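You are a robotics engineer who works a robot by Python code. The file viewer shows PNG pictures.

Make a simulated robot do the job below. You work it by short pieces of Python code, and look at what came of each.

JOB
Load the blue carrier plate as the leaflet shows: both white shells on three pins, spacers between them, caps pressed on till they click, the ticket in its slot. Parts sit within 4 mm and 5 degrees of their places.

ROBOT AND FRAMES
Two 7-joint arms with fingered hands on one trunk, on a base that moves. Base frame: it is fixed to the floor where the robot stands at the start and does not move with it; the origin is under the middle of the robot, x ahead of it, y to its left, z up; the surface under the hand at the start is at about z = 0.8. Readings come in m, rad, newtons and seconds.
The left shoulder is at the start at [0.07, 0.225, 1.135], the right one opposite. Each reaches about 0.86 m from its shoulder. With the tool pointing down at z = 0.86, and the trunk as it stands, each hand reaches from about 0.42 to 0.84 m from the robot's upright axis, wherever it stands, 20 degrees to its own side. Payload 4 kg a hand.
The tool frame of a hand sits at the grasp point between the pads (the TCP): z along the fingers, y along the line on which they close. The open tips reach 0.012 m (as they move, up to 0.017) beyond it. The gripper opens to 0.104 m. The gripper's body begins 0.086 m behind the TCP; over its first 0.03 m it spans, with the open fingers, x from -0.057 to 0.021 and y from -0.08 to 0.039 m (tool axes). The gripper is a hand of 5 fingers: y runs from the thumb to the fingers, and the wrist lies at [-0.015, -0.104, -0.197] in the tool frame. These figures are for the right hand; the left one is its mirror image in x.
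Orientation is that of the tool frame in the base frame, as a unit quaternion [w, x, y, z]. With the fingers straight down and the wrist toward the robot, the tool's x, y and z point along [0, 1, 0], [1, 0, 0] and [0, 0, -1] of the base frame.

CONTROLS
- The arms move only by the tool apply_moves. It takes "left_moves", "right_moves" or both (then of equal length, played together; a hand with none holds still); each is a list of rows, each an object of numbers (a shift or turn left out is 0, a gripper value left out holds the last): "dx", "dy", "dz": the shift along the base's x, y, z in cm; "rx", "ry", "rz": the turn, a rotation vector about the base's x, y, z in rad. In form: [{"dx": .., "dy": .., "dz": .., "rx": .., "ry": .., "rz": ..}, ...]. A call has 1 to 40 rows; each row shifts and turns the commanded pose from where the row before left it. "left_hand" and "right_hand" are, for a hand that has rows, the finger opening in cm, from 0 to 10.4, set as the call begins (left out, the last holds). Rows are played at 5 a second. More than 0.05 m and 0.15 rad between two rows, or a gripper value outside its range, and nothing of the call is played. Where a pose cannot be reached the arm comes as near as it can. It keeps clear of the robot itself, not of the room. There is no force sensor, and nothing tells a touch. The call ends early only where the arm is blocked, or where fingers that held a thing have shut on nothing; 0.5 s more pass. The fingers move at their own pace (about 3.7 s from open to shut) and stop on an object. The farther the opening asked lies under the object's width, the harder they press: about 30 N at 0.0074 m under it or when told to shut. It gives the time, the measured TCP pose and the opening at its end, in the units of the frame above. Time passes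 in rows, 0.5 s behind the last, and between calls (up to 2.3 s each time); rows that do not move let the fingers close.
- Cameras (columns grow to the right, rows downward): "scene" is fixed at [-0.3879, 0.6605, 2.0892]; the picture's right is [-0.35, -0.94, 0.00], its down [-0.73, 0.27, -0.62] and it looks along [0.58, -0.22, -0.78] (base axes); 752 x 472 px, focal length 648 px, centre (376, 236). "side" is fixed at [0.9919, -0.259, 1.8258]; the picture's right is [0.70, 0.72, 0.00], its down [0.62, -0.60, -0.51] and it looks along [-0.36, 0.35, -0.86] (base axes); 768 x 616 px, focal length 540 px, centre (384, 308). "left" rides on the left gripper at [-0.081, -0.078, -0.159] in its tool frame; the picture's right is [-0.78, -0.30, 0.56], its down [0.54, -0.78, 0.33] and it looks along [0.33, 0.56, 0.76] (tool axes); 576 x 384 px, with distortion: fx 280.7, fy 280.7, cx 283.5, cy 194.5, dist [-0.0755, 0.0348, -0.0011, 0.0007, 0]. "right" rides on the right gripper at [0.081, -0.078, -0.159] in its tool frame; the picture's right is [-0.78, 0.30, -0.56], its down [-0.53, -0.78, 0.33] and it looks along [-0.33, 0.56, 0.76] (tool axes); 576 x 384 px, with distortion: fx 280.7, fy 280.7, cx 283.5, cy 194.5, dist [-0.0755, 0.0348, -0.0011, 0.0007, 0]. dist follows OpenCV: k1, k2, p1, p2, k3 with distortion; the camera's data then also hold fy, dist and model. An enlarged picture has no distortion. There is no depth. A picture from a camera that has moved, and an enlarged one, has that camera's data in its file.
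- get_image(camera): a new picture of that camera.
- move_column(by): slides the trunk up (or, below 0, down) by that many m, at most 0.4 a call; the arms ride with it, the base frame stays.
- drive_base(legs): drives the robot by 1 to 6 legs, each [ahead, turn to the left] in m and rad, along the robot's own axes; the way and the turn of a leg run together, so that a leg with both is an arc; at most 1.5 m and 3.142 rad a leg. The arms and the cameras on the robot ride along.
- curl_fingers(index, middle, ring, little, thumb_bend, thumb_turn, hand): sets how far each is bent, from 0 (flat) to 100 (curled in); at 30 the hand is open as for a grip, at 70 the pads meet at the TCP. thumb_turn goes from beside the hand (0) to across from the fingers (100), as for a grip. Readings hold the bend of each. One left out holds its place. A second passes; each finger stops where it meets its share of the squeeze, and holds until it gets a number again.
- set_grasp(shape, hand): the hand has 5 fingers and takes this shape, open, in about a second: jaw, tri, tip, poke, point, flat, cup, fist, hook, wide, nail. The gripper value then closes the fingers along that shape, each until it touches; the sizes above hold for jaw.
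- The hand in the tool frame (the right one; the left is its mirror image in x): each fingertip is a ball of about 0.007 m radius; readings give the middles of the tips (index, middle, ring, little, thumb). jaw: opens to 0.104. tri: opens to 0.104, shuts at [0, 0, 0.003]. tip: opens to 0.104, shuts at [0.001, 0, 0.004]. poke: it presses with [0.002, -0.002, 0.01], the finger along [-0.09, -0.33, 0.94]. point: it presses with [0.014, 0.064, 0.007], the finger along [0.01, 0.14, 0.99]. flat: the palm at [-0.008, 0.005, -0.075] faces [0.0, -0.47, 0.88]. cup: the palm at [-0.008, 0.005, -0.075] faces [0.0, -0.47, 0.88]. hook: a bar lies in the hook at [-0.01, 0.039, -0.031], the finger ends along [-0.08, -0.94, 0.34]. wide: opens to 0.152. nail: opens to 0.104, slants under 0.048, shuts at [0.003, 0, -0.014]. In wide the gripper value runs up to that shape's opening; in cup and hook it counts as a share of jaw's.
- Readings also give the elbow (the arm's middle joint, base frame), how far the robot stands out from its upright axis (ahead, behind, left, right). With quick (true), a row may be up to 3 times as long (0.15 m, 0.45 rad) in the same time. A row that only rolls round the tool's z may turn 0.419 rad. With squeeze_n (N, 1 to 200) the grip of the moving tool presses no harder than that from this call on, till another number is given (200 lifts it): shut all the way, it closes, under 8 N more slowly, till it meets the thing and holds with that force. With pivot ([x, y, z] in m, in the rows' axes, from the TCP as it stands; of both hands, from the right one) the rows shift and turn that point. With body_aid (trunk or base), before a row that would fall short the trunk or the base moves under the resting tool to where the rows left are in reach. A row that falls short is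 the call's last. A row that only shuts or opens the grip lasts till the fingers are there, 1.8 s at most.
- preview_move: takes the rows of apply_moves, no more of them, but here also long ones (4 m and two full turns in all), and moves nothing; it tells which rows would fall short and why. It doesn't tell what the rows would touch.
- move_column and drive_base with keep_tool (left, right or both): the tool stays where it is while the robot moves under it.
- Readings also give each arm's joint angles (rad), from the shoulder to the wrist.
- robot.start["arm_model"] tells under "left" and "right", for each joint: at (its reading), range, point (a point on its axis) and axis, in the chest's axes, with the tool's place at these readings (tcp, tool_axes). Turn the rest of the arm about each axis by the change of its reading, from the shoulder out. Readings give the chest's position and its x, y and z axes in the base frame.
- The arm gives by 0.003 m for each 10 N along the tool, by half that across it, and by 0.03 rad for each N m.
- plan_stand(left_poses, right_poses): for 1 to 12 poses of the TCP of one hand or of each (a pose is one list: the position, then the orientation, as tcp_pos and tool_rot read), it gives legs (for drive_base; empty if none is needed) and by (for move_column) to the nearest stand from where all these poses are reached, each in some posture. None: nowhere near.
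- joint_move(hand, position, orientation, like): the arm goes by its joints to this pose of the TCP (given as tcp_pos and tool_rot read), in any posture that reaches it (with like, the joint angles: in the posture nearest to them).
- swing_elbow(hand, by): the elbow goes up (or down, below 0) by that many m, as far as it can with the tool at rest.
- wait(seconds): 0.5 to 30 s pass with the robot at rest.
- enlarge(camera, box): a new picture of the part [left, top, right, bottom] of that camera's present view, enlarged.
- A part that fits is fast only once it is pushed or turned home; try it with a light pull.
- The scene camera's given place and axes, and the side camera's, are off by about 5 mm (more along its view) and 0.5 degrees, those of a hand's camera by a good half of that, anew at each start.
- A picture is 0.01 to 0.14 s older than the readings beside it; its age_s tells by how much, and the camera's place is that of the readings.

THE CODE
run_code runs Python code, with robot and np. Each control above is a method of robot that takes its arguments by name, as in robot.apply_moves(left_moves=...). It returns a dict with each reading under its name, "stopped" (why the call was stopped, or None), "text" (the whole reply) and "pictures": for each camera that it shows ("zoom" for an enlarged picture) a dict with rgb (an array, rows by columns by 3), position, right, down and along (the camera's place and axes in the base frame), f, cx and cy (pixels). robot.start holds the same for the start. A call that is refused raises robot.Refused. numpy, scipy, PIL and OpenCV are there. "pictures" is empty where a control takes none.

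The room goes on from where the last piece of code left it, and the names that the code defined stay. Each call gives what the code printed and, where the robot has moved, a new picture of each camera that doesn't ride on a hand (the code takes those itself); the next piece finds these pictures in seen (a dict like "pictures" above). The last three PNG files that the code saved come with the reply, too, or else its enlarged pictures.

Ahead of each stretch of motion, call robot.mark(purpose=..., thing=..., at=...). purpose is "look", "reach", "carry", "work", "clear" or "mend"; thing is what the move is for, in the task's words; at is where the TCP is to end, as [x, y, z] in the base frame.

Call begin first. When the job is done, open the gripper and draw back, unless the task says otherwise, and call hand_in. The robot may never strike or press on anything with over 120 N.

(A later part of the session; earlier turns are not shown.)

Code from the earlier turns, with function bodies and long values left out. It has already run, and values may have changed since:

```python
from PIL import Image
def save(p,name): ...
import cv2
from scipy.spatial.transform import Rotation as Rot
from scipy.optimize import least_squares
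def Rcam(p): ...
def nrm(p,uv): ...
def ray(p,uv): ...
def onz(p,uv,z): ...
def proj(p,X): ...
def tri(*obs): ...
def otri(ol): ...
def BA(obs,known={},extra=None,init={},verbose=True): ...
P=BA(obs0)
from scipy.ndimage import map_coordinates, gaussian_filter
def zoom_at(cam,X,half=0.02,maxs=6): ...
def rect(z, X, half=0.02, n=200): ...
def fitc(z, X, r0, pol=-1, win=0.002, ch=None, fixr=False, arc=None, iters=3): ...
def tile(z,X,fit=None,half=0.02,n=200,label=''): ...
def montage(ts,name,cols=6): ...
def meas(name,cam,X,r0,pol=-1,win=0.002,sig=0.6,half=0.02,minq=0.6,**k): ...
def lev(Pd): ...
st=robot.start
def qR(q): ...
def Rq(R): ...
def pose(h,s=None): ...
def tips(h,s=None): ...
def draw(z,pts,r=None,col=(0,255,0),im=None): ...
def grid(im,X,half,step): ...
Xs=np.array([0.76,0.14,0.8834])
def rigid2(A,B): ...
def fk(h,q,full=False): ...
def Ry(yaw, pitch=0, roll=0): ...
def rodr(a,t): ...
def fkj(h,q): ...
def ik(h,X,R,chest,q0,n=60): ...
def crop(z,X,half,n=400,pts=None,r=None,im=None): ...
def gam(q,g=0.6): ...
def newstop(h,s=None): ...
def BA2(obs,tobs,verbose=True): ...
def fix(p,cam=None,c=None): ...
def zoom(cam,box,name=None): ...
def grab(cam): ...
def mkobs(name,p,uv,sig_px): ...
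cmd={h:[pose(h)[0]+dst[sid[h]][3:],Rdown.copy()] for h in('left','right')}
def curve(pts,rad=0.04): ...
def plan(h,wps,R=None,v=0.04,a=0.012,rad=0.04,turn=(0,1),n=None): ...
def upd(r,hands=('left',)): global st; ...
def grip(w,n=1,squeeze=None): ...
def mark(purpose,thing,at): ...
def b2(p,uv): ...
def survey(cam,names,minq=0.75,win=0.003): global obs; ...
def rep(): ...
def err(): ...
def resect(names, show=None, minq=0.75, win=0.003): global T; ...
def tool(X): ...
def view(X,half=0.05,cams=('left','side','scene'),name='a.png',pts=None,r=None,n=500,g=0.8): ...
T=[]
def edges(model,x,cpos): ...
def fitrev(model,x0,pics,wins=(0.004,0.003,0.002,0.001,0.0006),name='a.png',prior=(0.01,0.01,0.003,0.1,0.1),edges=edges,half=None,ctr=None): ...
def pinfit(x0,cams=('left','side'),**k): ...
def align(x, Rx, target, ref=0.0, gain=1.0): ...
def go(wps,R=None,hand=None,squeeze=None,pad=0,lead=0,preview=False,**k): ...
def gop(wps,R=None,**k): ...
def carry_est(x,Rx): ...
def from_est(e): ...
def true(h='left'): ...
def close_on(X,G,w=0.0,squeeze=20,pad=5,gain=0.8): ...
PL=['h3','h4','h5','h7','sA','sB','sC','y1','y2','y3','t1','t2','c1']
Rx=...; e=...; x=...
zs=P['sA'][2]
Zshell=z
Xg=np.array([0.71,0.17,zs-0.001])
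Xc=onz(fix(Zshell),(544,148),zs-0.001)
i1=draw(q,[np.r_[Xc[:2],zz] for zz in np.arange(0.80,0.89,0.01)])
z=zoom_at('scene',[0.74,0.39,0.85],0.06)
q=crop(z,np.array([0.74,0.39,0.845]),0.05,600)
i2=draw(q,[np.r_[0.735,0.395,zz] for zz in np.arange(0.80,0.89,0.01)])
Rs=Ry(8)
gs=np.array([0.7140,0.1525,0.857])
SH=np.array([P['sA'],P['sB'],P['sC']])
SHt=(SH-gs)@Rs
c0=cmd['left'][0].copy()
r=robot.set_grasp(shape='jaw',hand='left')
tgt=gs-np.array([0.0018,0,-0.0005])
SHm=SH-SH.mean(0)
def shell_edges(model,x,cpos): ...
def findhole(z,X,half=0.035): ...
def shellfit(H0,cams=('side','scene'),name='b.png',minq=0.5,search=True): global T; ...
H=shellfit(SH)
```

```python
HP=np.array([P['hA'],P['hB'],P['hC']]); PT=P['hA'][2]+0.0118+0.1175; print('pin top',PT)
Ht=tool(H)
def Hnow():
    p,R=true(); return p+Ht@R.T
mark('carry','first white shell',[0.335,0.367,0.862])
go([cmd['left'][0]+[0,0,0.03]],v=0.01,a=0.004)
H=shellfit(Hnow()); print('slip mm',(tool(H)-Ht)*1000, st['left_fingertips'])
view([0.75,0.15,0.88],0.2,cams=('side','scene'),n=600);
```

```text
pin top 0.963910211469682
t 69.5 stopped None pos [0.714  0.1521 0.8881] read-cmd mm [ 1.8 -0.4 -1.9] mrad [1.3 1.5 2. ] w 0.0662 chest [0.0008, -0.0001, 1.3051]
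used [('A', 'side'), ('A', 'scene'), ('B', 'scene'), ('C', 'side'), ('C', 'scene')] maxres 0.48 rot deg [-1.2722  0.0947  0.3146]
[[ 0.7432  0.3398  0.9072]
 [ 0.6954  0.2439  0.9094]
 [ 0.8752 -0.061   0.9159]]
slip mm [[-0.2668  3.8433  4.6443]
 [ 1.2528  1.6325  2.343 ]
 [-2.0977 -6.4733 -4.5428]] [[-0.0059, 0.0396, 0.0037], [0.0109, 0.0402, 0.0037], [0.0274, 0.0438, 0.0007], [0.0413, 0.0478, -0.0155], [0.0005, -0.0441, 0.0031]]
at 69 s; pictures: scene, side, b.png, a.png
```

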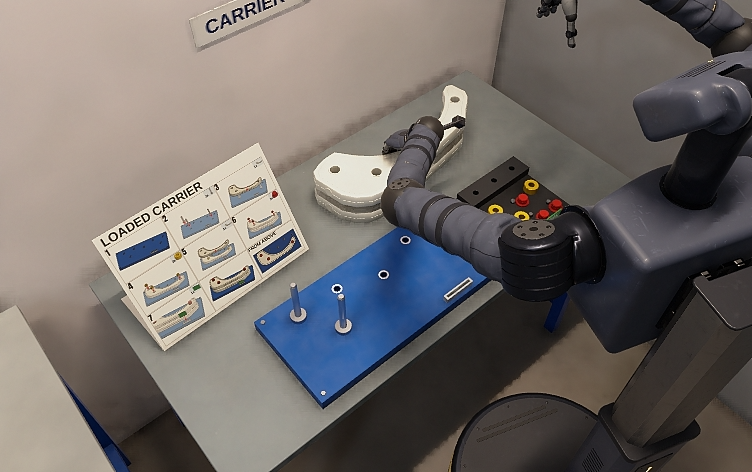

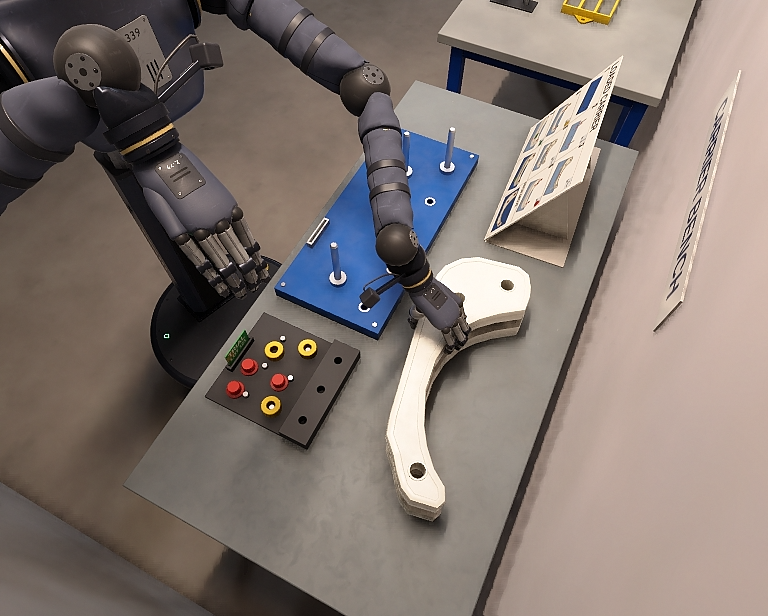

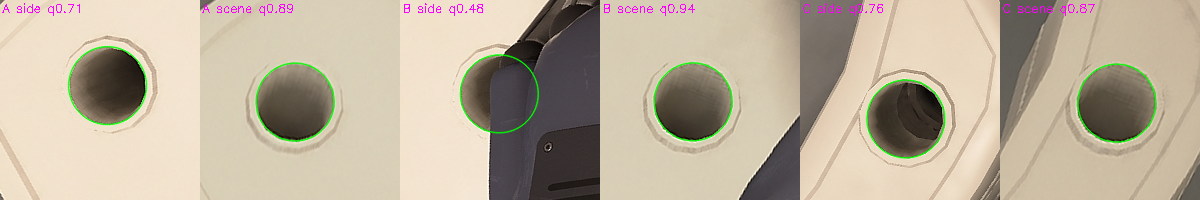

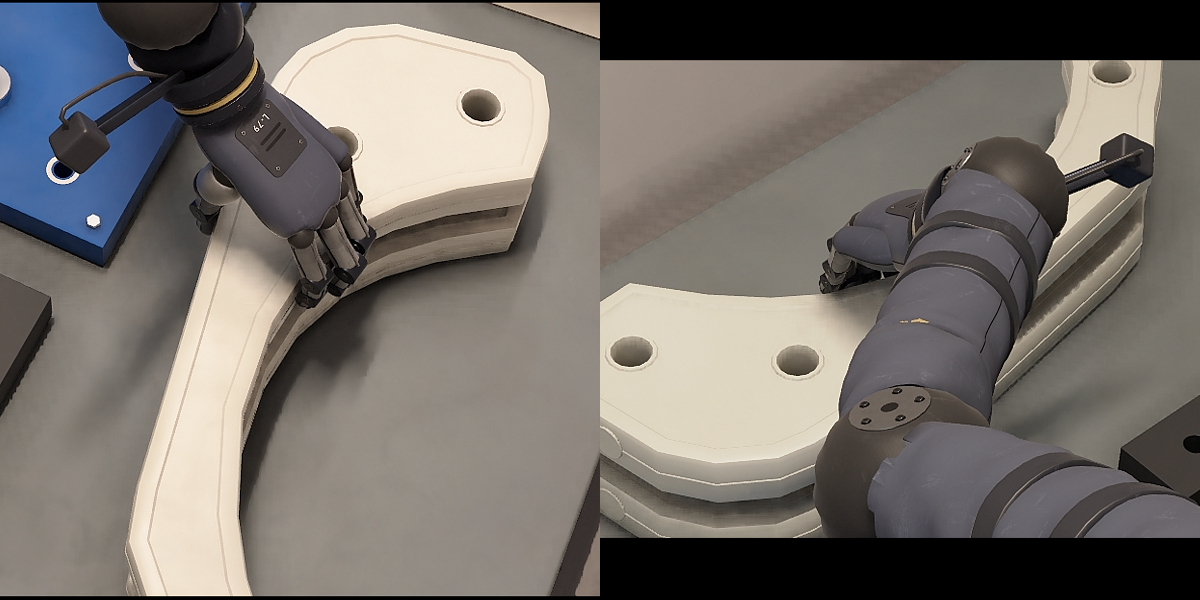

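```python
Ht=tool(H)
def shell_target(H,ztop):
    # commanded pose that brings the measured holes H level onto the pins' axes with the top face at ztop
    Tg=np.c_[HP[:,:2],np.full(3,ztop)]; D=Rot.align_vectors(Tg-Tg.mean(0),H-H.mean(0))[0].as_matrix(); p,R=true()
    pn=Tg.mean(0)+D@(p-H.mean(0)); return cmd['left'][0]+pn-p,D@cmd['left'][1]
pn,Rn=shell_target(H,PT+0.040+0.018); print(pn)
c0=cmd['left'][0].copy()
wp=[np.r_[c0[:2],1.01],np.r_[pn[:2],1.02],pn]
kw=dict(v=0.028,a=0.004,rad=[0.07,0.02],turn=(0.2,0.85))
gop(wp,Rn,**kw)
H=shellfit(Hnow()); print('slip mm',(tool(H)-Ht)*1000); print('off',(H-HP)[:,:2]*1000,H[:,2]-0.04-PT)
view([0.39,0.35,0.98],0.2,cams=('side','scene'),n=600);
```

```text
[0.3335 0.3691 1.0005]
26 in reach
t 75.2 stopped None pos [0.3334 0.3696 0.9981] read-cmd mm [-0.1  0.5 -2.4] mrad [-3.3  0.8  3.2] w 0.0676 chest [0.0004, -0.0005, 1.3045]
used [('A', 'scene'), ('B', 'scene'), ('C', 'scene')] maxres 0.46 rot deg [-5.3801  0.3924 -9.2259]
[[0.3957 0.5502 1.0022]
 [0.3328 0.4639 1.0112]
 [0.4596 0.1348 1.0401]]
slip mm [[ -0.0044  -0.4731  19.813 ]
 [ -0.1486   0.6917  11.1311]
 [  3.3833   4.9469 -15.5964]]
off [[-1.9242  2.5108]
 [-0.7798  2.1011]
 [ 3.6867  5.3434]] [-0.0017  0.0073  0.0361]
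at 75 s; pictures: scene, side, b.png, a.png
```

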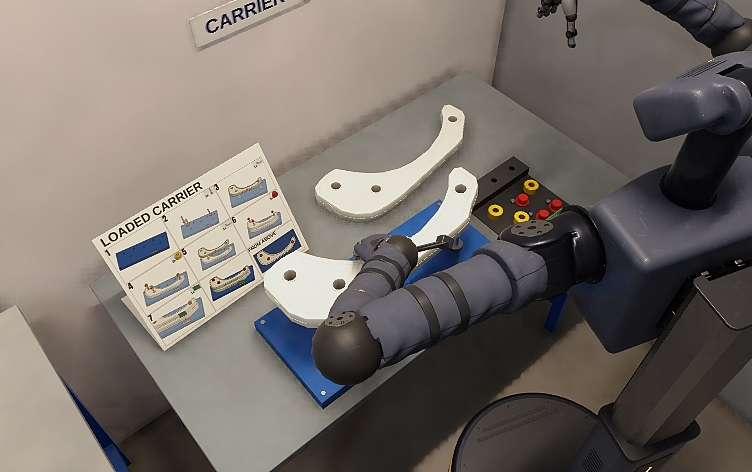

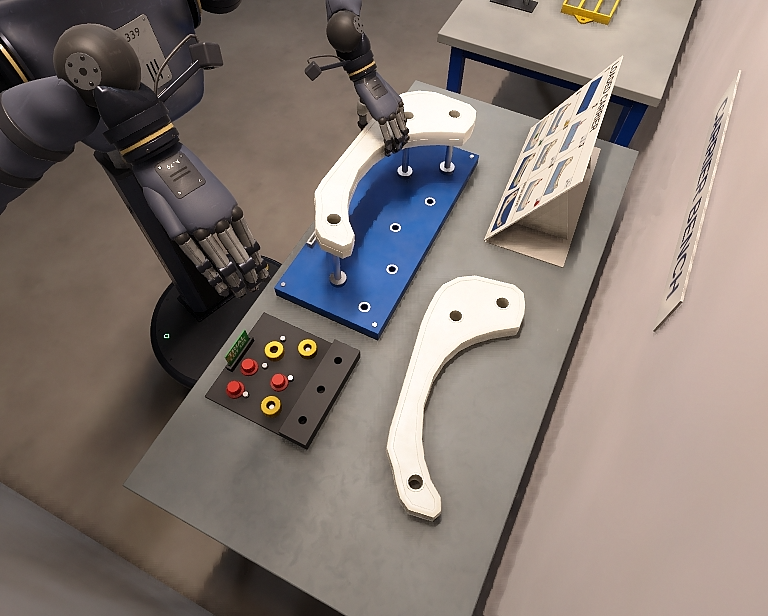

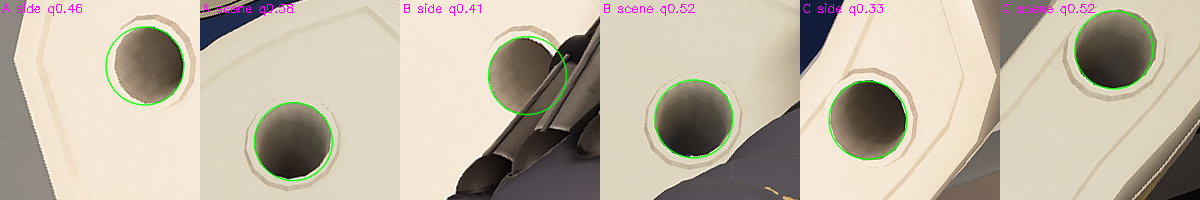

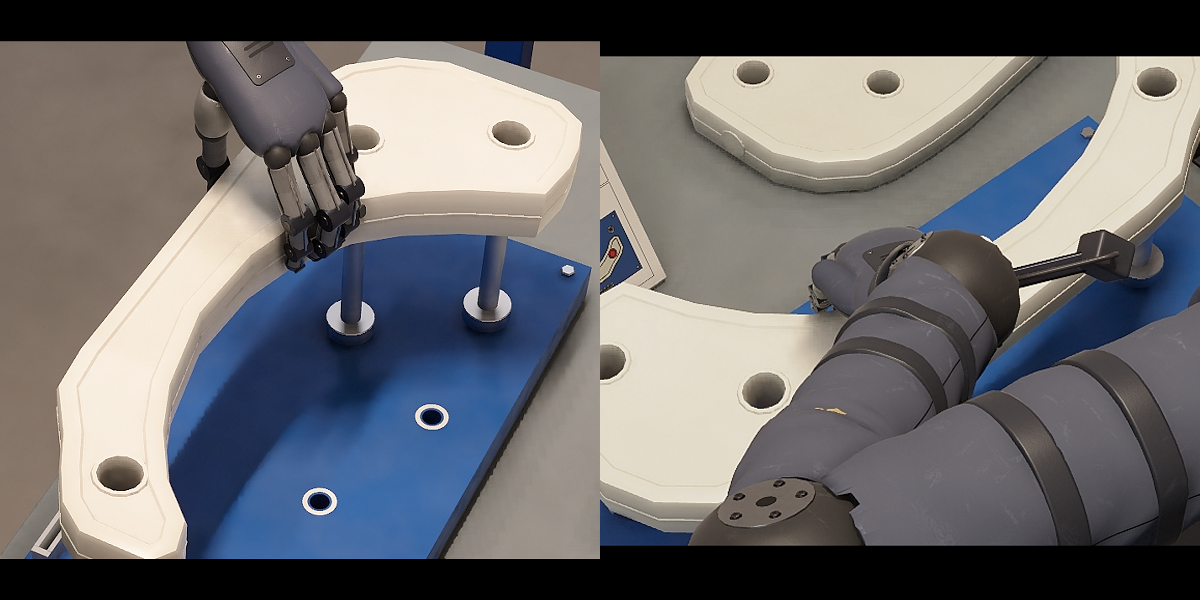

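```python
import io,contextlib
def shellfit2(H0,cams=('side','scene'),name='b.png'):
    with contextlib.redirect_stdout(io.StringIO()):
        H0=shellfit(H0,cams,minq=0.28,name='t.png')
    R0_,_=Rot.align_vectors(H0-H0.mean(0),SHm); x=np.r_[H0.mean(0),R0_.as_rotvec()]; x0=x.copy()
    pics=[(j,zoom_at(c,H0[j],0.03)) for j in range(3) for c in cams]; pics=[(j,z,fix(z),gaussian_filter(z['rgb'].astype(float).mean(2),0.7)) for j,z in pics if z is not None]
    for win in(0.002,0.001,0.0007):
        E,Tt,I=shell_edges(None,x,None); M=[]
        for j,z,p,im in pics:
            e=E[I==j]; uv=proj(p,e); t=proj(p,e+Tt[I==j]*1e-4)-uv; t/=np.linalg.norm(t,axis=1)[:,None]; nn=np.c_[t[:,1],-t[:,0]]; nn*=np.sign((nn*(uv-uv.mean(0))).sum(1))[:,None]
            sc=p['f']/((e.mean(0)-p['position'])@p['along']); s=np.linspace(-win,win,41)*sc; S=uv[:,None]+nn[:,None]*s[None,:,None]
            g=np.gradient(map_coordinates(im,[S[...,1],S[...,0]],order=3,mode='nearest'),axis=1)/(s[1]-s[0]); k=g.argmax(1); ar=np.arange(40)
            M.append((S[ar,k],nn,sc,(k>0)&(k<40)&(g[ar,k]>4)))
        def rs(x):
            E=shell_edges(None,x,None)[0]; return [((proj(pc[2],E[I==pc[0]])-m[0])*m[1]).sum(1)[m[3]]/m[2] for pc,m in zip(pics,M)]
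        x=least_squares(lambda x:np.concatenate([r/(win/6) for r in rs(x)]+[(x-x0)/np.array([.005]*3+[.02]*3)]),x,loss='cauchy',x_scale=.001).x
    E=shell_edges(None,x,None)[0]; H=SHm@Rot.from_rotvec(x[3:]).as_matrix().T+x[:3]
    print('inl',[('ABC'[pc[0]]+pc[1]['cam'][:2],int((np.abs(r)<0.0003).sum())) for pc,r in zip(pics,rs(x))],'rot',np.degrees(x[3:]))
    montage([draw(crop(z,H[j],0.03,240),E[I==j][::2],0.0003) for j,z,_,_ in pics],name,6)
    n=Rot.from_rotvec(x[3:]).as_matrix()[:,2]
    print('top off mm',np.round((H-HP)[:,:2]*1000,1).tolist(),'bottom off',np.round((H-n*0.04-HP)[:,:2]*1000,1).tolist(),'top z',H[:,2],'bottom over pin top',np.round((H[:,2]-0.04-PT)*1000,1))
    return H
H=shellfit2(H); print('slip mm',(tool(H)-Ht)*1000, st['left_fingertips'])
```

```text
inl [('Asi', 40), ('Asc', 38), ('Bsi', 29), ('Bsc', 35), ('Csi', 35), ('Csc', 33)] rot [-5.2906  0.2285 -9.2332]
top off mm [[-2.6, 2.7], [-1.4, 2.3], [2.9, 5.5]] bottom off [[-3.0, -0.9], [-1.9, -1.3], [2.5, 1.9]] top z [1.0037 1.0124 1.0412] bottom over pin top [-0.2  8.4 37.3]
slip mm [[  0.2321  -1.1088  18.3248]
 [  0.069    0.0294   9.944 ]
 [  3.5594   4.2019 -16.7259]] [[-0.0059, 0.0396, 0.0037], [0.0106, 0.0393, 0.0043], [0.0274, 0.0438, 0.0007], [0.0427, 0.0449, -0.0127], [-0.0009, -0.0443, 0.0029]]
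at 75 s; pictures: t.png, b.png
```

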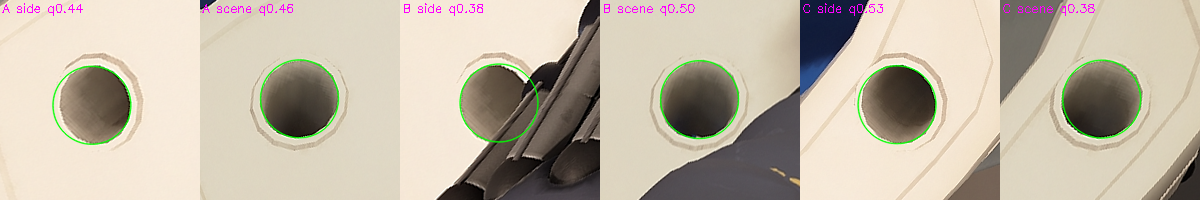

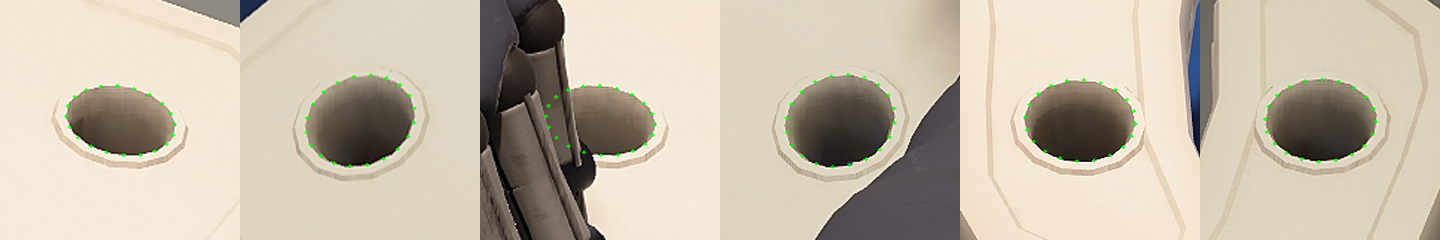

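```python
Ht=tool(H)
def extra(Rn,deg): return Rot.from_rotvec(np.radians(deg)*np.array([1,0,0])).as_matrix()@Rn
pn,Rn=shell_target(H,PT+0.040-0.003); Rn=extra(Rn,1.0)
gop([pn,pn-[0,0,0.02]],Rn,v=0.012,a=0.005,rad=0.005,turn=(0,0.6))
H=shellfit2(Hnow()); Ht=tool(H)
ok=np.linalg.norm((H-HP)[:,:2],axis=1).max()<0.006 and (H[:,2]-0.04-PT).max()<-0.008
print(ok)
if ok:
    pn,Rn=shell_target(H,0.8864); Rn=extra(Rn,1.2); c0=cmd['left'][0].copy()
    gop([np.r_[pn[:2],c0[2]-0.02],pn],Rn,v=0.018,a=0.005,rad=0.01)
    H=shellfit2(Hnow()); Ht=tool(H)
view([0.39,0.35,0.88],0.2,cams=('side','scene'),n=600);
```

```text
6 in reach
t 76.9 stopped None pos [0.3345 0.3676 0.959 ] read-cmd mm [ 0.6 -0.7 -1.4] mrad [ 0.6 -1.   3.5] w 0.067 chest [0.0004, -0.0006, 1.3045]
inl [('Asi', 40), ('Asc', 38), ('Bsi', 40), ('Bsc', 21), ('Csi', 36), ('Csc', 39)] rot [  1.4113   0.3141 -11.0758]
top off mm [[4.9, -3.0], [3.2, -1.7], [-3.2, -3.6]] bottom off [[4.8, -2.0], [3.1, -0.7], [-3.4, -2.6]] top z [0.986  0.9841 0.9754] bottom over pin top [-17.9 -19.8 -28.5]
True
9 in reach
t 79.1 stopped None pos [0.3346 0.3684 0.8632] read-cmd mm [ 2.1 -0.9 -1.9] mrad [-4.   1.5  1.2] w 0.0669 chest [0.0003, -0.0007, 1.3046]
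inl [('Asi', 32), ('Asc', 14), ('Bsi', 31), ('Bsc', 0), ('Csi', 32), ('Csc', 32)] rot [ 0.1142 -0.1497 -9.4544]
top off mm [[-1.6, 0.9], [-0.8, 0.3], [2.2, 1.7]] bottom off [[-1.5, 0.9], [-0.7, 0.3], [2.3, 1.8]] top z [0.8868 0.8865 0.8862] bottom over pin top [-117.1 -117.5 -117.7]
at 79 s; pictures: scene, side, t.png, b.png, a.png
```

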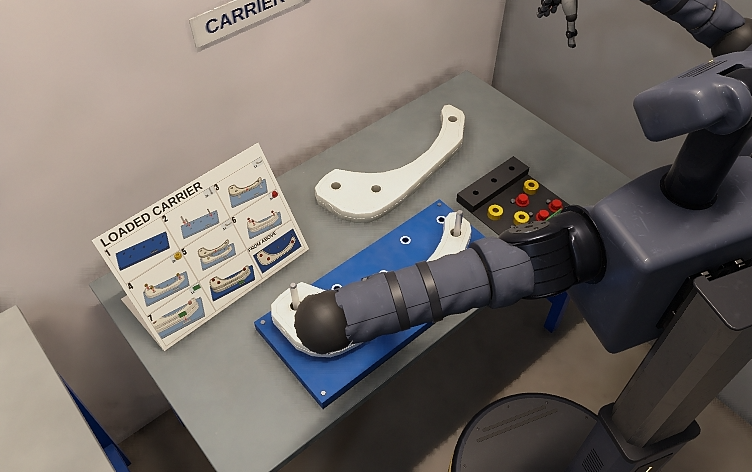

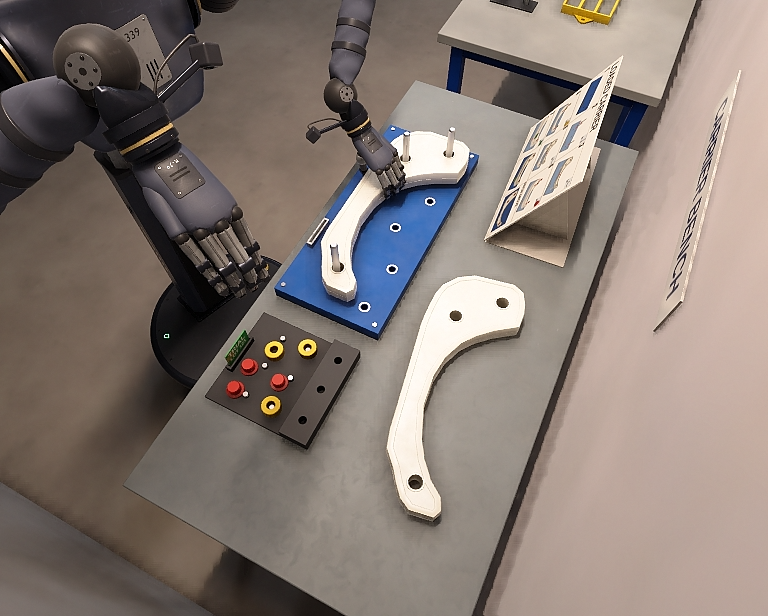

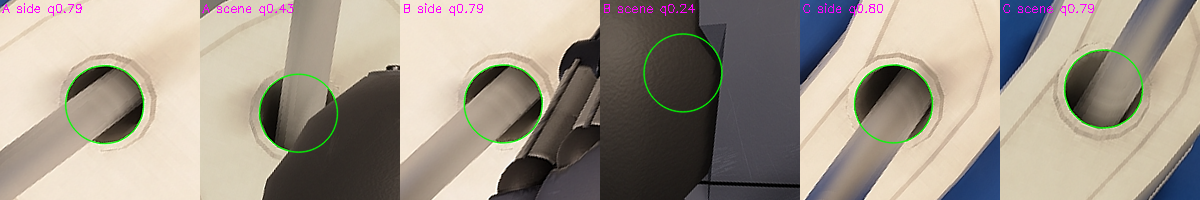

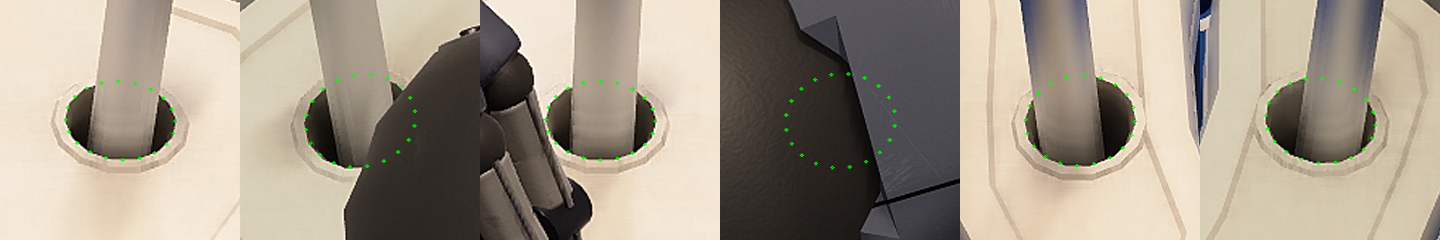

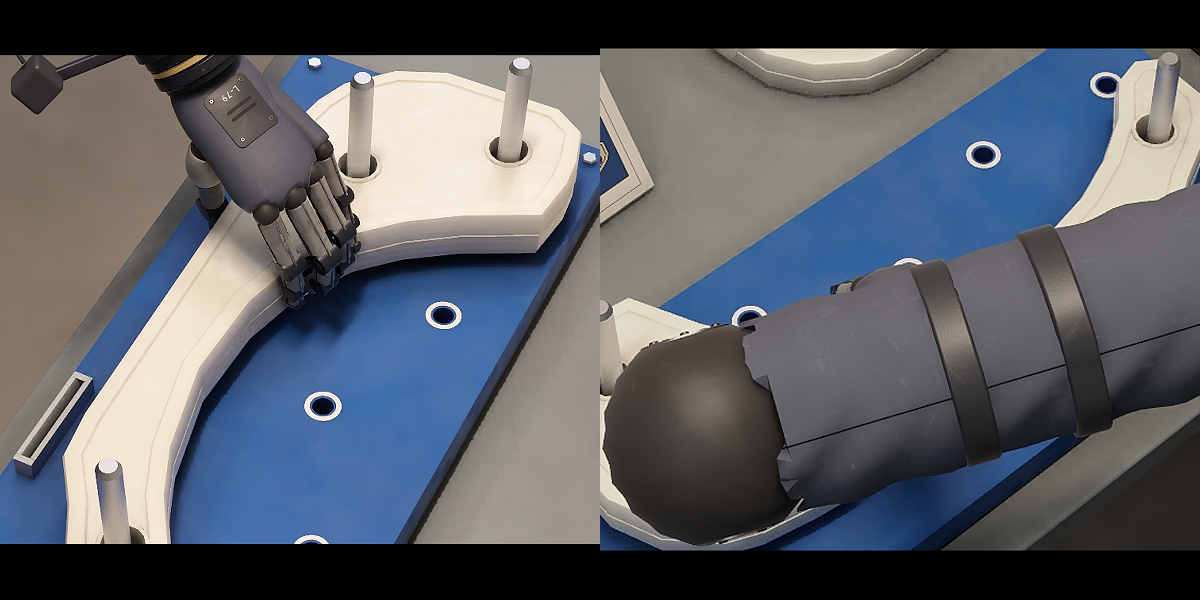

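```python
pn,Rn=shell_target(H,0.8853)
go([pn],Rn,n=2)
mark('clear','first white shell',cmd['left'][0]+[0,0,0.06])
grip(9.4)
H=shellfit2(H); H1=H.copy()
H2=shellfit2(SH-[0,0,0.0395],name='c.png'); print(H2-SH)
```

```text
t 80.0 stopped None pos [0.3342 0.3679 0.8629] read-cmd mm [ 1.7 -1.  -1.2] mrad [-2.3 -0.7  0.4] w 0.0661 chest [0.0002, -0.0008, 1.3046]
t 81.1 stopped None pos [0.3342 0.3679 0.8614] read-cmd mm [ 1.7 -1.  -2.7] mrad [ 0.5 -3.7  1.7] w 0.095 chest [0.0002, -0.0008, 1.3045]
[33.0, 34.0, 34.0, 34.0, 34.0, 97.0] [[-0.0057, 0.0545, 0.0036], [0.0112, 0.0525, 0.0043], [0.0282, 0.0552, -0.0001], [0.0419, 0.0537, -0.0164], [-0.0011, -0.0548, 0.0032]]
inl [('Asi', 32), ('Asc', 17), ('Bsi', 32), ('Bsc', 0), ('Csi', 32), ('Csc', 32)] rot [ 0.0246  0.009  -9.7573]
top off mm [[-1.1, 0.1], [-0.8, -0.2], [0.4, 0.6]] bottom off [[-1.1, 0.1], [-0.8, -0.2], [0.4, 0.6]] top z [0.8864 0.8864 0.8862] bottom over pin top [-117.5 -117.5 -117.7]
inl [('Asi', 38), ('Asc', 40), ('Bsi', 38), ('Bsc', 40), ('Csi', 26), ('Csc', 40)] rot [-0.0077 -0.0069  0.0087]
top off mm [[349.5, -208.2], [365.3, -218.1], [421.0, -191.5]] bottom off [[349.5, -208.2], [365.3, -218.1], [421.0, -191.5]] top z [0.8423 0.8423 0.8424] bottom over pin top [-161.6 -161.6 -161.5]
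[[ 0.0001 -0.0001 -0.04  ]
 [ 0.0001 -0.0001 -0.04  ]
 [ 0.0001 -0.     -0.0399]]
at 81 s; pictures: scene, side, b.png, t.png, c.png
```

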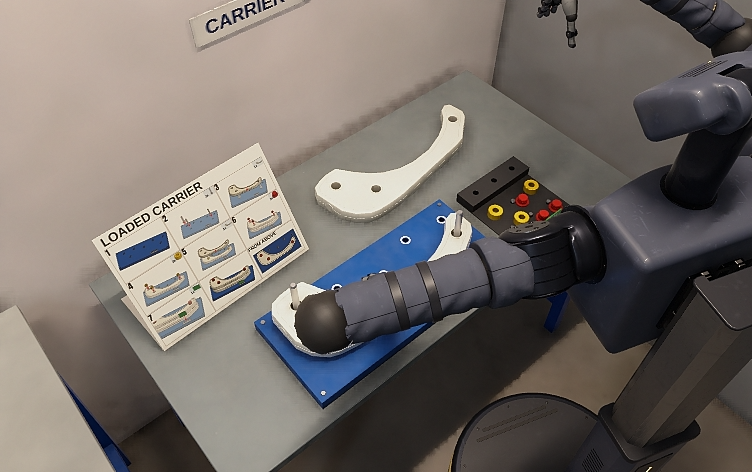

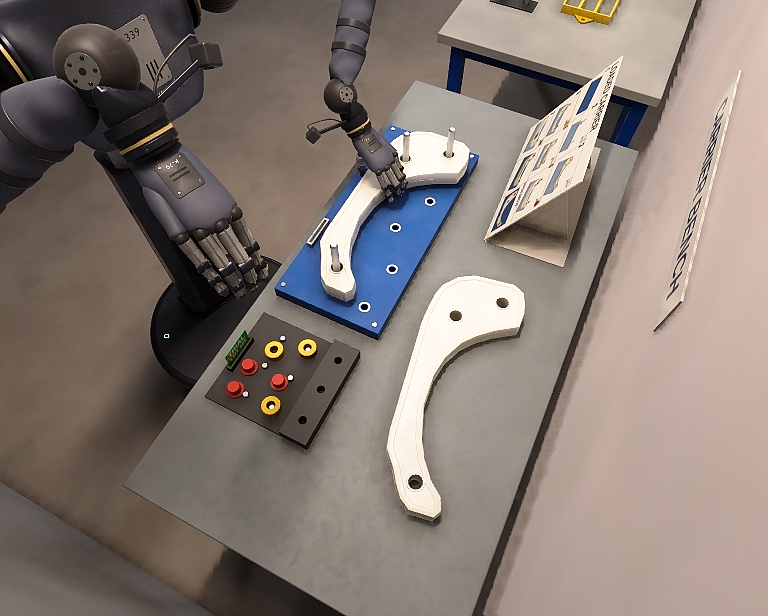

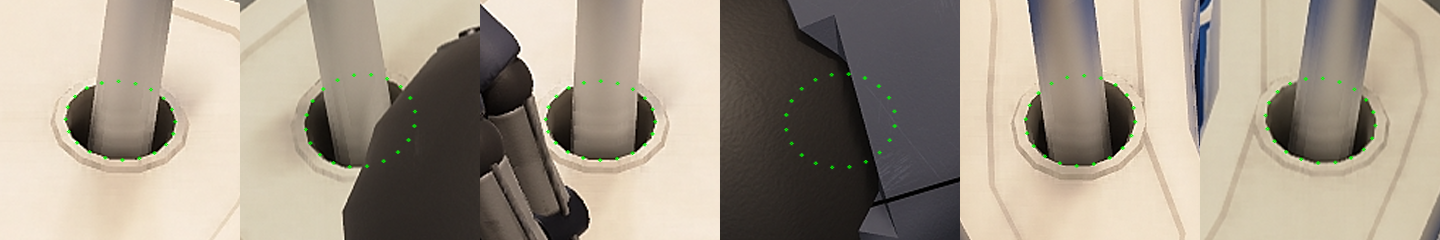

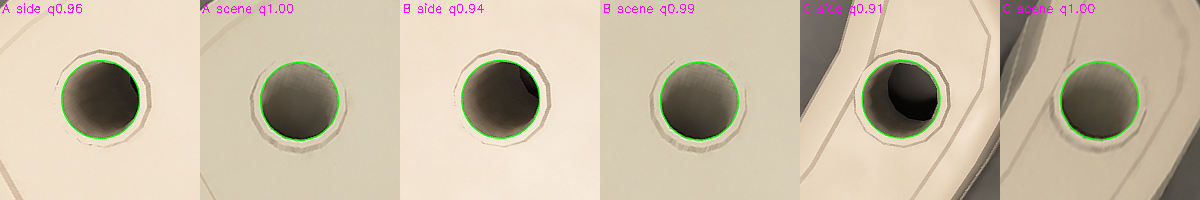

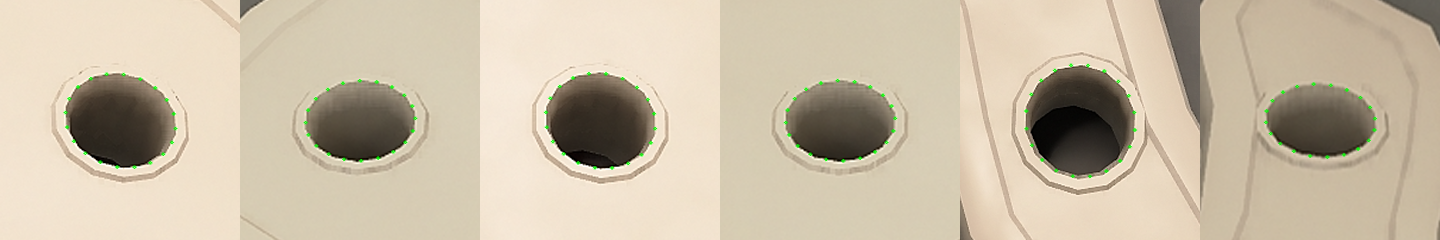

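```python
for n,h in zip(('sA','sB','sC'),H2): P[n]=h
Xm=np.array([0.53,-0.10,0.8332]); z=zoom_at('side',Xm,0.12); Ztray=z
def foot(im,X,half,c,yaw,w,col=(0,255,0)):
    n=im.shape[0]; k=(n-1)/(2*half); R=Ry(yaw)
    for t,r in (([-0.009,w/2+0.007,0],0.0065),([0.009,w/2+0.007,0],0.007),([0,-w/2-0.007,0],0.0077),([0.027,0.02,0],0.004),([0.009,w/2+0.007+0.016,0],0.003)):
        p=c+R@t; cv2.circle(im,(int((X[1]-p[1])*k+(n-1)/2),int((X[0]-p[0])*k+(n-1)/2)),int(r*k),col,1,cv2.LINE_AA)
ims=[]
for zz in(0.8332,0.818):
    Xm[2]=zz; im=gam({'rgb':rect(z,Xm,0.125,750)},0.7)['rgb'].copy()
    for n,yaw in(('y1',-55),('y2',-15),('y3',-80)): foot(im,Xm,0.125,P[n],yaw,0.048)
    ims.append(im)
montage(ims,'a.png',2)
for n,yaw in(('y1',-55),('y2',-15),('y3',-80),('c3',-70),('c2',-70),('c1',-20)):
    print(n,ik('left',np.r_[P[n][:2],0.822],Ry(yaw),np.array(st['chest position']),[0.834, 0.211, -0.897, 1.553, 0.442, -1.374, 0.562]))
```

```text
y1 (array([ 0.7089,  0.3009, -1.1574,  1.3479,  0.8002, -0.8196, -0.0627]), np.float64(1.7597134503238368e-16), np.float64(0.7022821634025542), 1, array([0.2849, 0.3044, 1.0665]))
y2 (array([ 0.5838,  0.1232, -1.231 ,  1.4767,  0.0537, -1.1982,  1.0067]), np.float64(3.36546401214237e-16), np.float64(0.5246363297778032), 1, array([0.2574, 0.246 , 1.0331]))
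y3 (array([ 1.0161, -0.3441, -1.2312,  0.2175,  1.5792, -0.7994, -1.1659]), np.float64(1.2643190503041756e-05), np.float64(0.05730493203116277), 1, array([0.3323, 0.0951, 1.15  ]))
c3 (array([ 0.859 , -0.0805, -1.3945,  0.998 ,  0.97  , -0.7338, -0.1965]), np.float64(5.643492919881906e-16), np.float64(0.32094561395521515), 1, array([0.3202, 0.178 , 1.0935]))
c2 (array([ 0.7736,  0.0916, -1.3243,  1.2494,  0.8701, -0.8067, -0.1587]), np.float64(9.90236167743405e-17), np.float64(0.4930024815374052), 1, array([0.3044, 0.235 , 1.0717]))
c1 (array([ 0.7511, -0.0037, -1.2842,  1.1677,  0.2174, -1.0182,  0.9149]), np.float64(2.7713373035637013e-16), np.float64(0.3977077817125785), 1, array([0.2993, 0.2037, 1.0673]))
at 81 s; pictures: a.png
```

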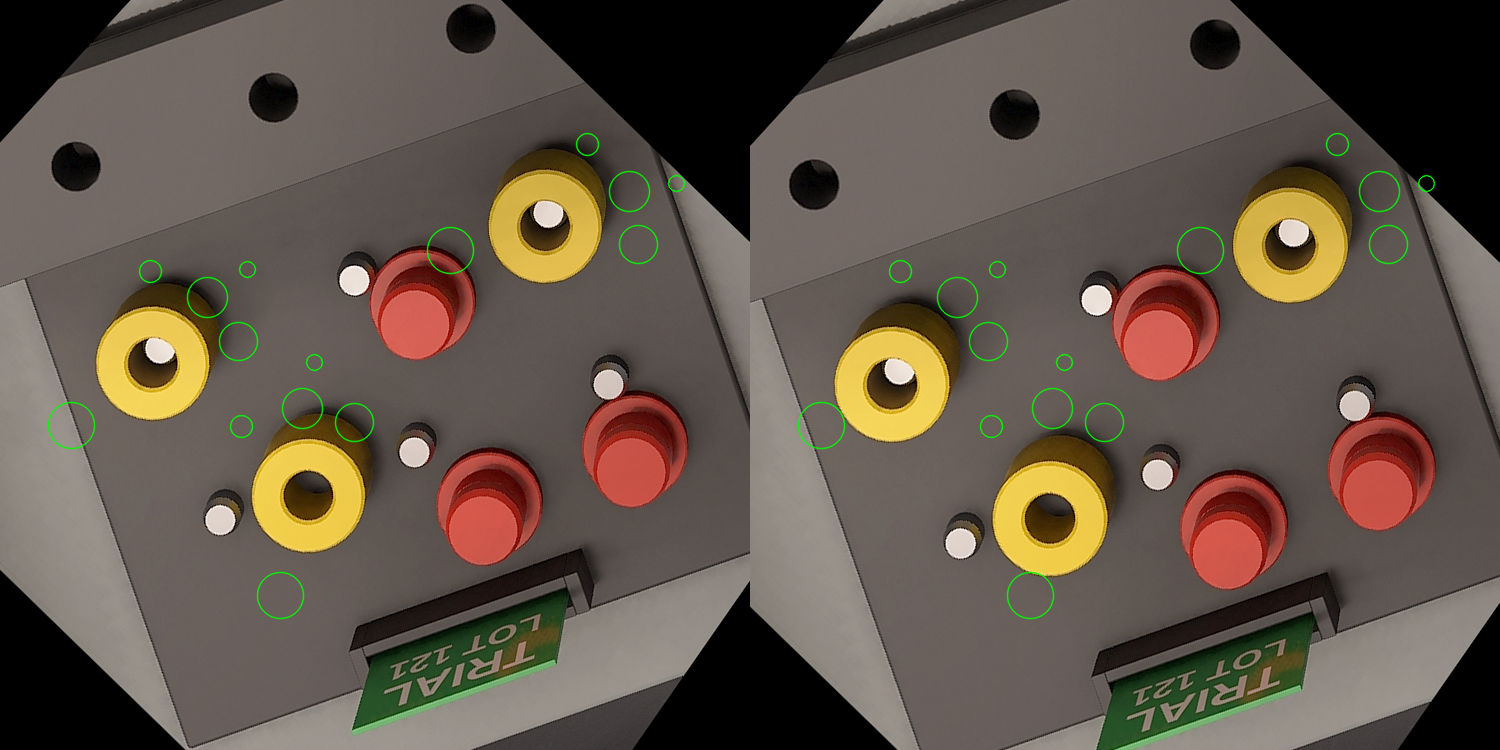

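```python
Gy=np.array([0.0,0.001,0.0035]); bias=np.array([0.0017,0,-0.001])
c0=cmd['left'][0].copy()
gop([np.r_[c0[:2],0.93]],a=0.008,hand=10.4)
Rg=Ry(-48,pitch=2); tgt=np.r_[P['y1'][:2],0.8178]-Rg@Gy-bias
mark('reach','first spacer',tgt)
r=robot.set_grasp(shape='tri',hand='left'); upd(r)
gop([[0.39,0.26,1.01],np.r_[tgt[:2],1.005],tgt],Rg,a=0.007,rad=[0.06,0.09],turn=(0.05,0.8),hand=4.9,squeeze=15)
TR=['t1','t2','t3','t4','c1','c2','c3','sC','h7']
resect(TR+['y1','y2','y3'],minq=0.6)
print('spacer in tool',tool(np.r_[P['y1'][:2],0.8178]),st['left_fingertips'])
view(true()[0],0.06,cams=('left','side'),pts=tips('left'),r=0.007);
```

```text
6 in reach
t 82.7 stopped None pos [0.3321 0.3684 0.929 ] read-cmd mm [-0.4 -0.5 -1. ] mrad [-2.3 -3.5 -1.2] w 0.1027 chest [0.0001, -0.0008, 1.3045]
t 83.6 stopped None pos [0.3321 0.3686 0.9288] read-cmd mm [-0.4 -0.3 -1.2] mrad [-0.8 -2.3  1.7] w 0.1033 chest [0.0002, -0.0008, 1.3045]
21 in reach
t 88.3 stopped None pos [ 0.5292 -0.0249  0.8209] read-cmd mm [ 0.9 -1.6 -1.4] mrad [-4.1  1.1  1.5] w 0.0474 chest [0.0001, -0.0, 1.3047]
resect ['t1', 't2', 't3', 't4', 'c1', 'c2', 'c3', 'sC', 'y1', 'y2', 'y3'] [-0.4 -1.2 -1.  -0.1 -0.5  0.5] maxres 0.8070279289213583
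true [ 0.5303 -0.024   0.8219] true-cmd mm [ 2.1 -0.7 -0.4] mrad [-1.1 -1.3  1.3]
spacer in tool [0.0002 0.0002 0.0041] [[-0.0088, 0.031, 0.0035], [0.0093, 0.0307, 0.0042], [0.0253, -0.0071, -0.0545], [0.037, -0.0085, -0.0613], [0.0005, -0.0325, 0.003]]
at 88 s; pictures: scene, side, a.png
```

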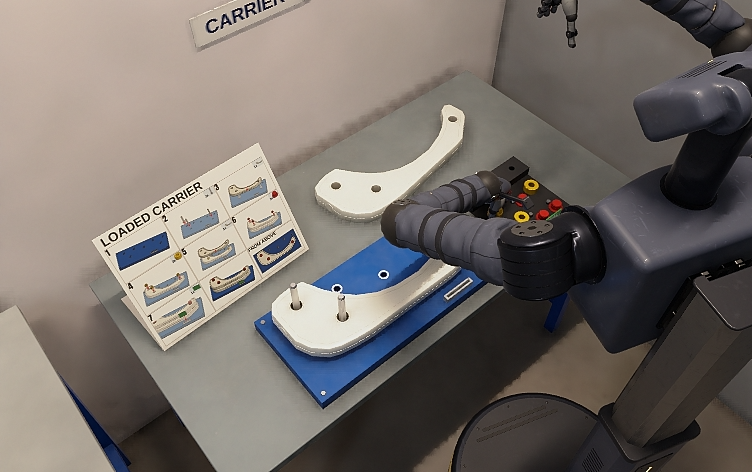

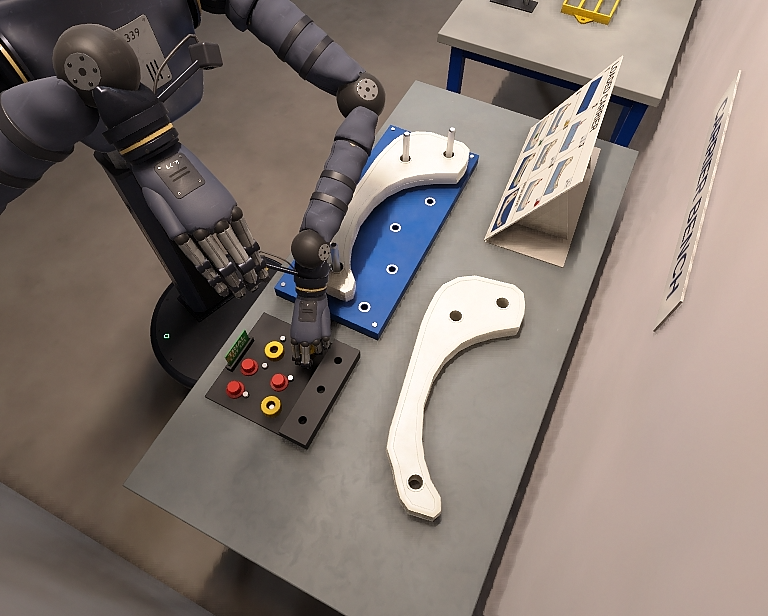

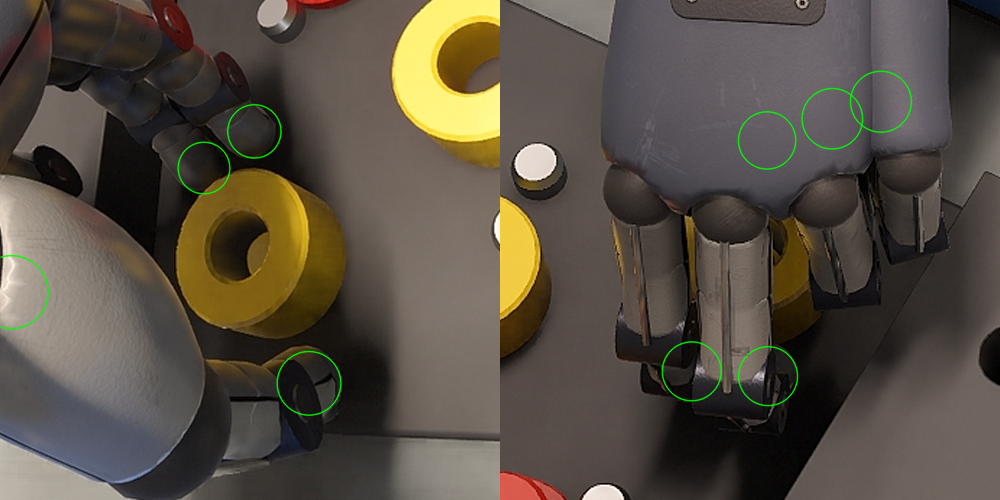

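```python
PTOP=[('circ',0,0.0055),('cyl',-0.05,-0.006,0.0079,20)]
TOP={}
def pintop(n,cams=('side','scene'),name='c.png'):
    X=TOP.get(n,np.r_[P['h'+n][:2],PT]); x=fitrev(PTOP,np.r_[X,0,0],[zoom_at(c,X,0.04) for c in cams],wins=(0.002,0.001,0.0006),prior=(0.003,0.003,0.0001,0.003,0.003),name=name)
    TOP[n]=x[:3]; print('pin',n,'top-hole mm',(x[:3]-np.r_[P['h'+n][:2],PT])*1000)
pintop('A'); pintop('B')
close_on(np.r_[P['y1'][:2],0.8178],Gy,w=3.0,squeeze=15,pad=3)
assert 0.031<st['left_gripper_width']<0.04
e=(tool(P['y1']),true()[1].T@[0,0,1.]); e[0][:2]=[0,0.0013]
Rn=Ry(-10,pitch=2); tgt=TOP['A']+[0,0,0.027]-Rn@e[0]-bias; c0=cmd['left'][0].copy()
mark('carry','first spacer',tgt-[0,0,0.084])
gop([np.r_[c0[:2],1.02],np.r_[tgt[:2],1.02],tgt],Rn,a=0.007,rad=[0.09,0.03],turn=(0.1,0.85))
PL=['h3','h4','h5','h7','sA','sB','sC','t1','t2','t4','c1']
resect(PL)
SPC=[('circ',0,0.0183),('circ',0,0.0093),('circ',-0.0195,0.019,'near'),('cyl',-0.018,-0.002,0.019,8)]
def spfit(x0,cams=('left','side'),model=None,**k):
    grab('left'); pics=[zoom_at(c,np.array(x0[:3])-[0,0,0.008],0.028) for c in cams]; k.setdefault('wins',(0.002,0.0015,0.001,0.0006)); k.setdefault('half',0.035)
    x=fitrev(model or SPC,x0,pics,**k); R=Rot.from_rotvec([x[3],x[4],0]).as_matrix()
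    print('top',x[:3],'tilt deg',np.degrees(x[3:]),'tool',tool(x[:3]),'axis in tool',true()[1].T@R[:,2]); return x,R
x,Rx=spfit(from_est(e)); print('bottom-pin',(x[:3]-Rx[:,2]*0.02-TOP['A'])*1000)
```

```text
side [(0, '1.00', 0.01), (1, '0.97', 0.03)]
  scene [(0, '1.00', 0.0), (1, '1.00', 0.02)]
pin A top-hole mm [-0.0321 -0.2764  0.1398]
  side [(0, '1.00', 0.01), (1, '1.00', 0.05)]
  scene [(0, '0.92', 0.01), (1, '1.00', 0.04)]
pin B top-hole mm [ 0.3125 -0.0926  0.0931]
t 90.2 stopped None pos [ 0.5294 -0.0248  0.8206] read-cmd mm [ 1.4 -2.  -1.7] mrad [-4.1  1.1  1.5] w 0.0304 chest [0.0001, -0.0001, 1.3047]
[58.0, 58.0, 100.0, 100.0, 57.0, 100.0] [[-0.0087, 0.0218, 0.0039], [0.0084, 0.0219, 0.0044], [0.0236, -0.0068, -0.063], [0.0354, -0.0064, -0.0691], [0.0006, -0.0248, 0.0038]]
Traceback (most recent call last):
  File "code54", line 9, in <module>
    assert 0.031<st['left_gripper_width']<0.04
           ^^^^^^^^^^^^^^^^^^^^^^^^^^^^^^^^^^^
AssertionError
at 90 s; pictures: scene, side, c.png
```

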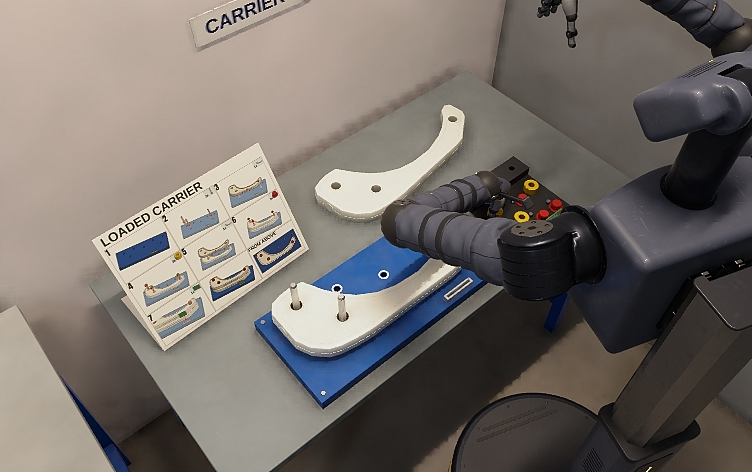

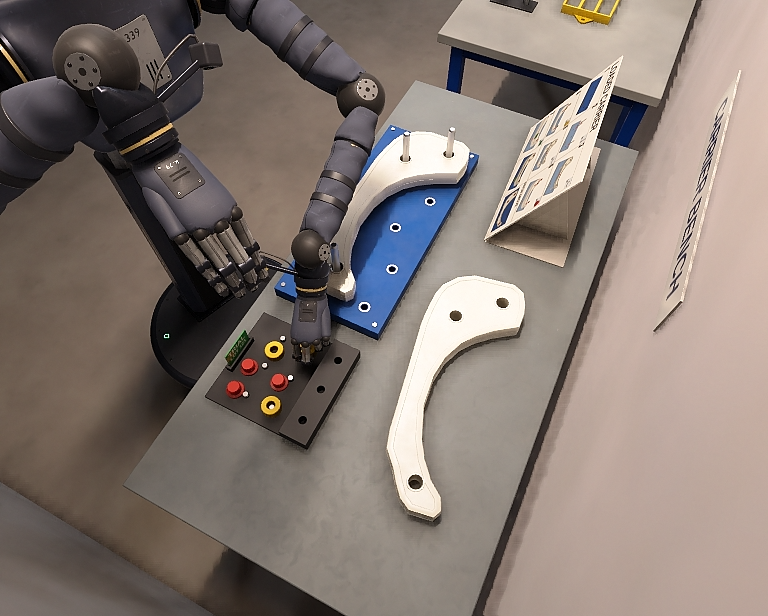

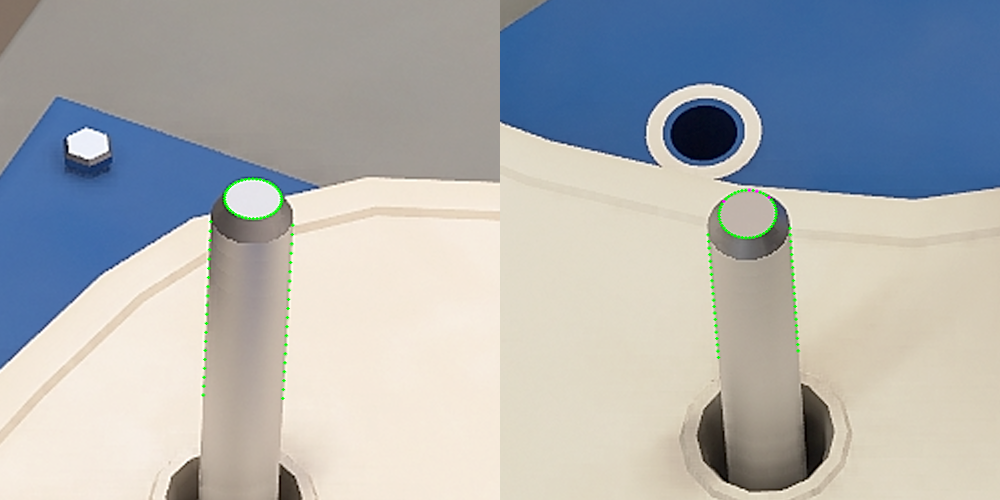

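```python
PL=['h3','h4','h5','h7','sA','sB','sC','t1','t2','t4','c1']
SPC=[('circ',0,0.0183),('circ',0,0.0093),('circ',-0.0195,0.019,'near'),('cyl',-0.018,-0.002,0.019,8)]
def spfit(x0,cams=('left','side'),model=None,**k):
    grab('left'); pics=[zoom_at(c,np.array(x0[:3])-[0,0,0.008],0.028) for c in cams]; k.setdefault('wins',(0.002,0.0015,0.001,0.0006)); k.setdefault('half',0.035)
    x=fitrev(model or SPC,x0,pics,**k); R=Rot.from_rotvec([x[3],x[4],0]).as_matrix()
    print('top',x[:3],'tilt deg',np.degrees(x[3:]),'tool',tool(x[:3]),'axis in tool',true()[1].T@R[:,2]); return x,R
resect(TR+['y2','y3'])
x,Rx=spfit(np.r_[P['y1'],0,0],cams=('left',),half=0.045); print((x[:3]-P['y1'])*1000)
```

```text
resect ['t1', 't2', 't3', 't4', 'c1', 'c2', 'c3', 'sC', 'y2', 'y3'] [-0.3 -1.2 -1.1 -0.1 -0.5  0.5] maxres 0.9070411965527921
true [ 0.5305 -0.024   0.8216] true-cmd mm [ 2.5 -1.2 -0.6] mrad [-0.9 -1.1  2. ]
  left [(0, '0.92', -0.09), (1, '0.83', 0.06), (2, '0.71', -0.02), (3, '0.94', 0.15)]
top [ 0.5311 -0.0236  0.8268] tilt deg [0.7485 0.3422] tool [ 0.0007  0.0003 -0.0051] axis in tool [-0.0041  0.05   -0.9987]
[0.342  0.5827 0.5748]
at 90 s; pictures: a.png
```

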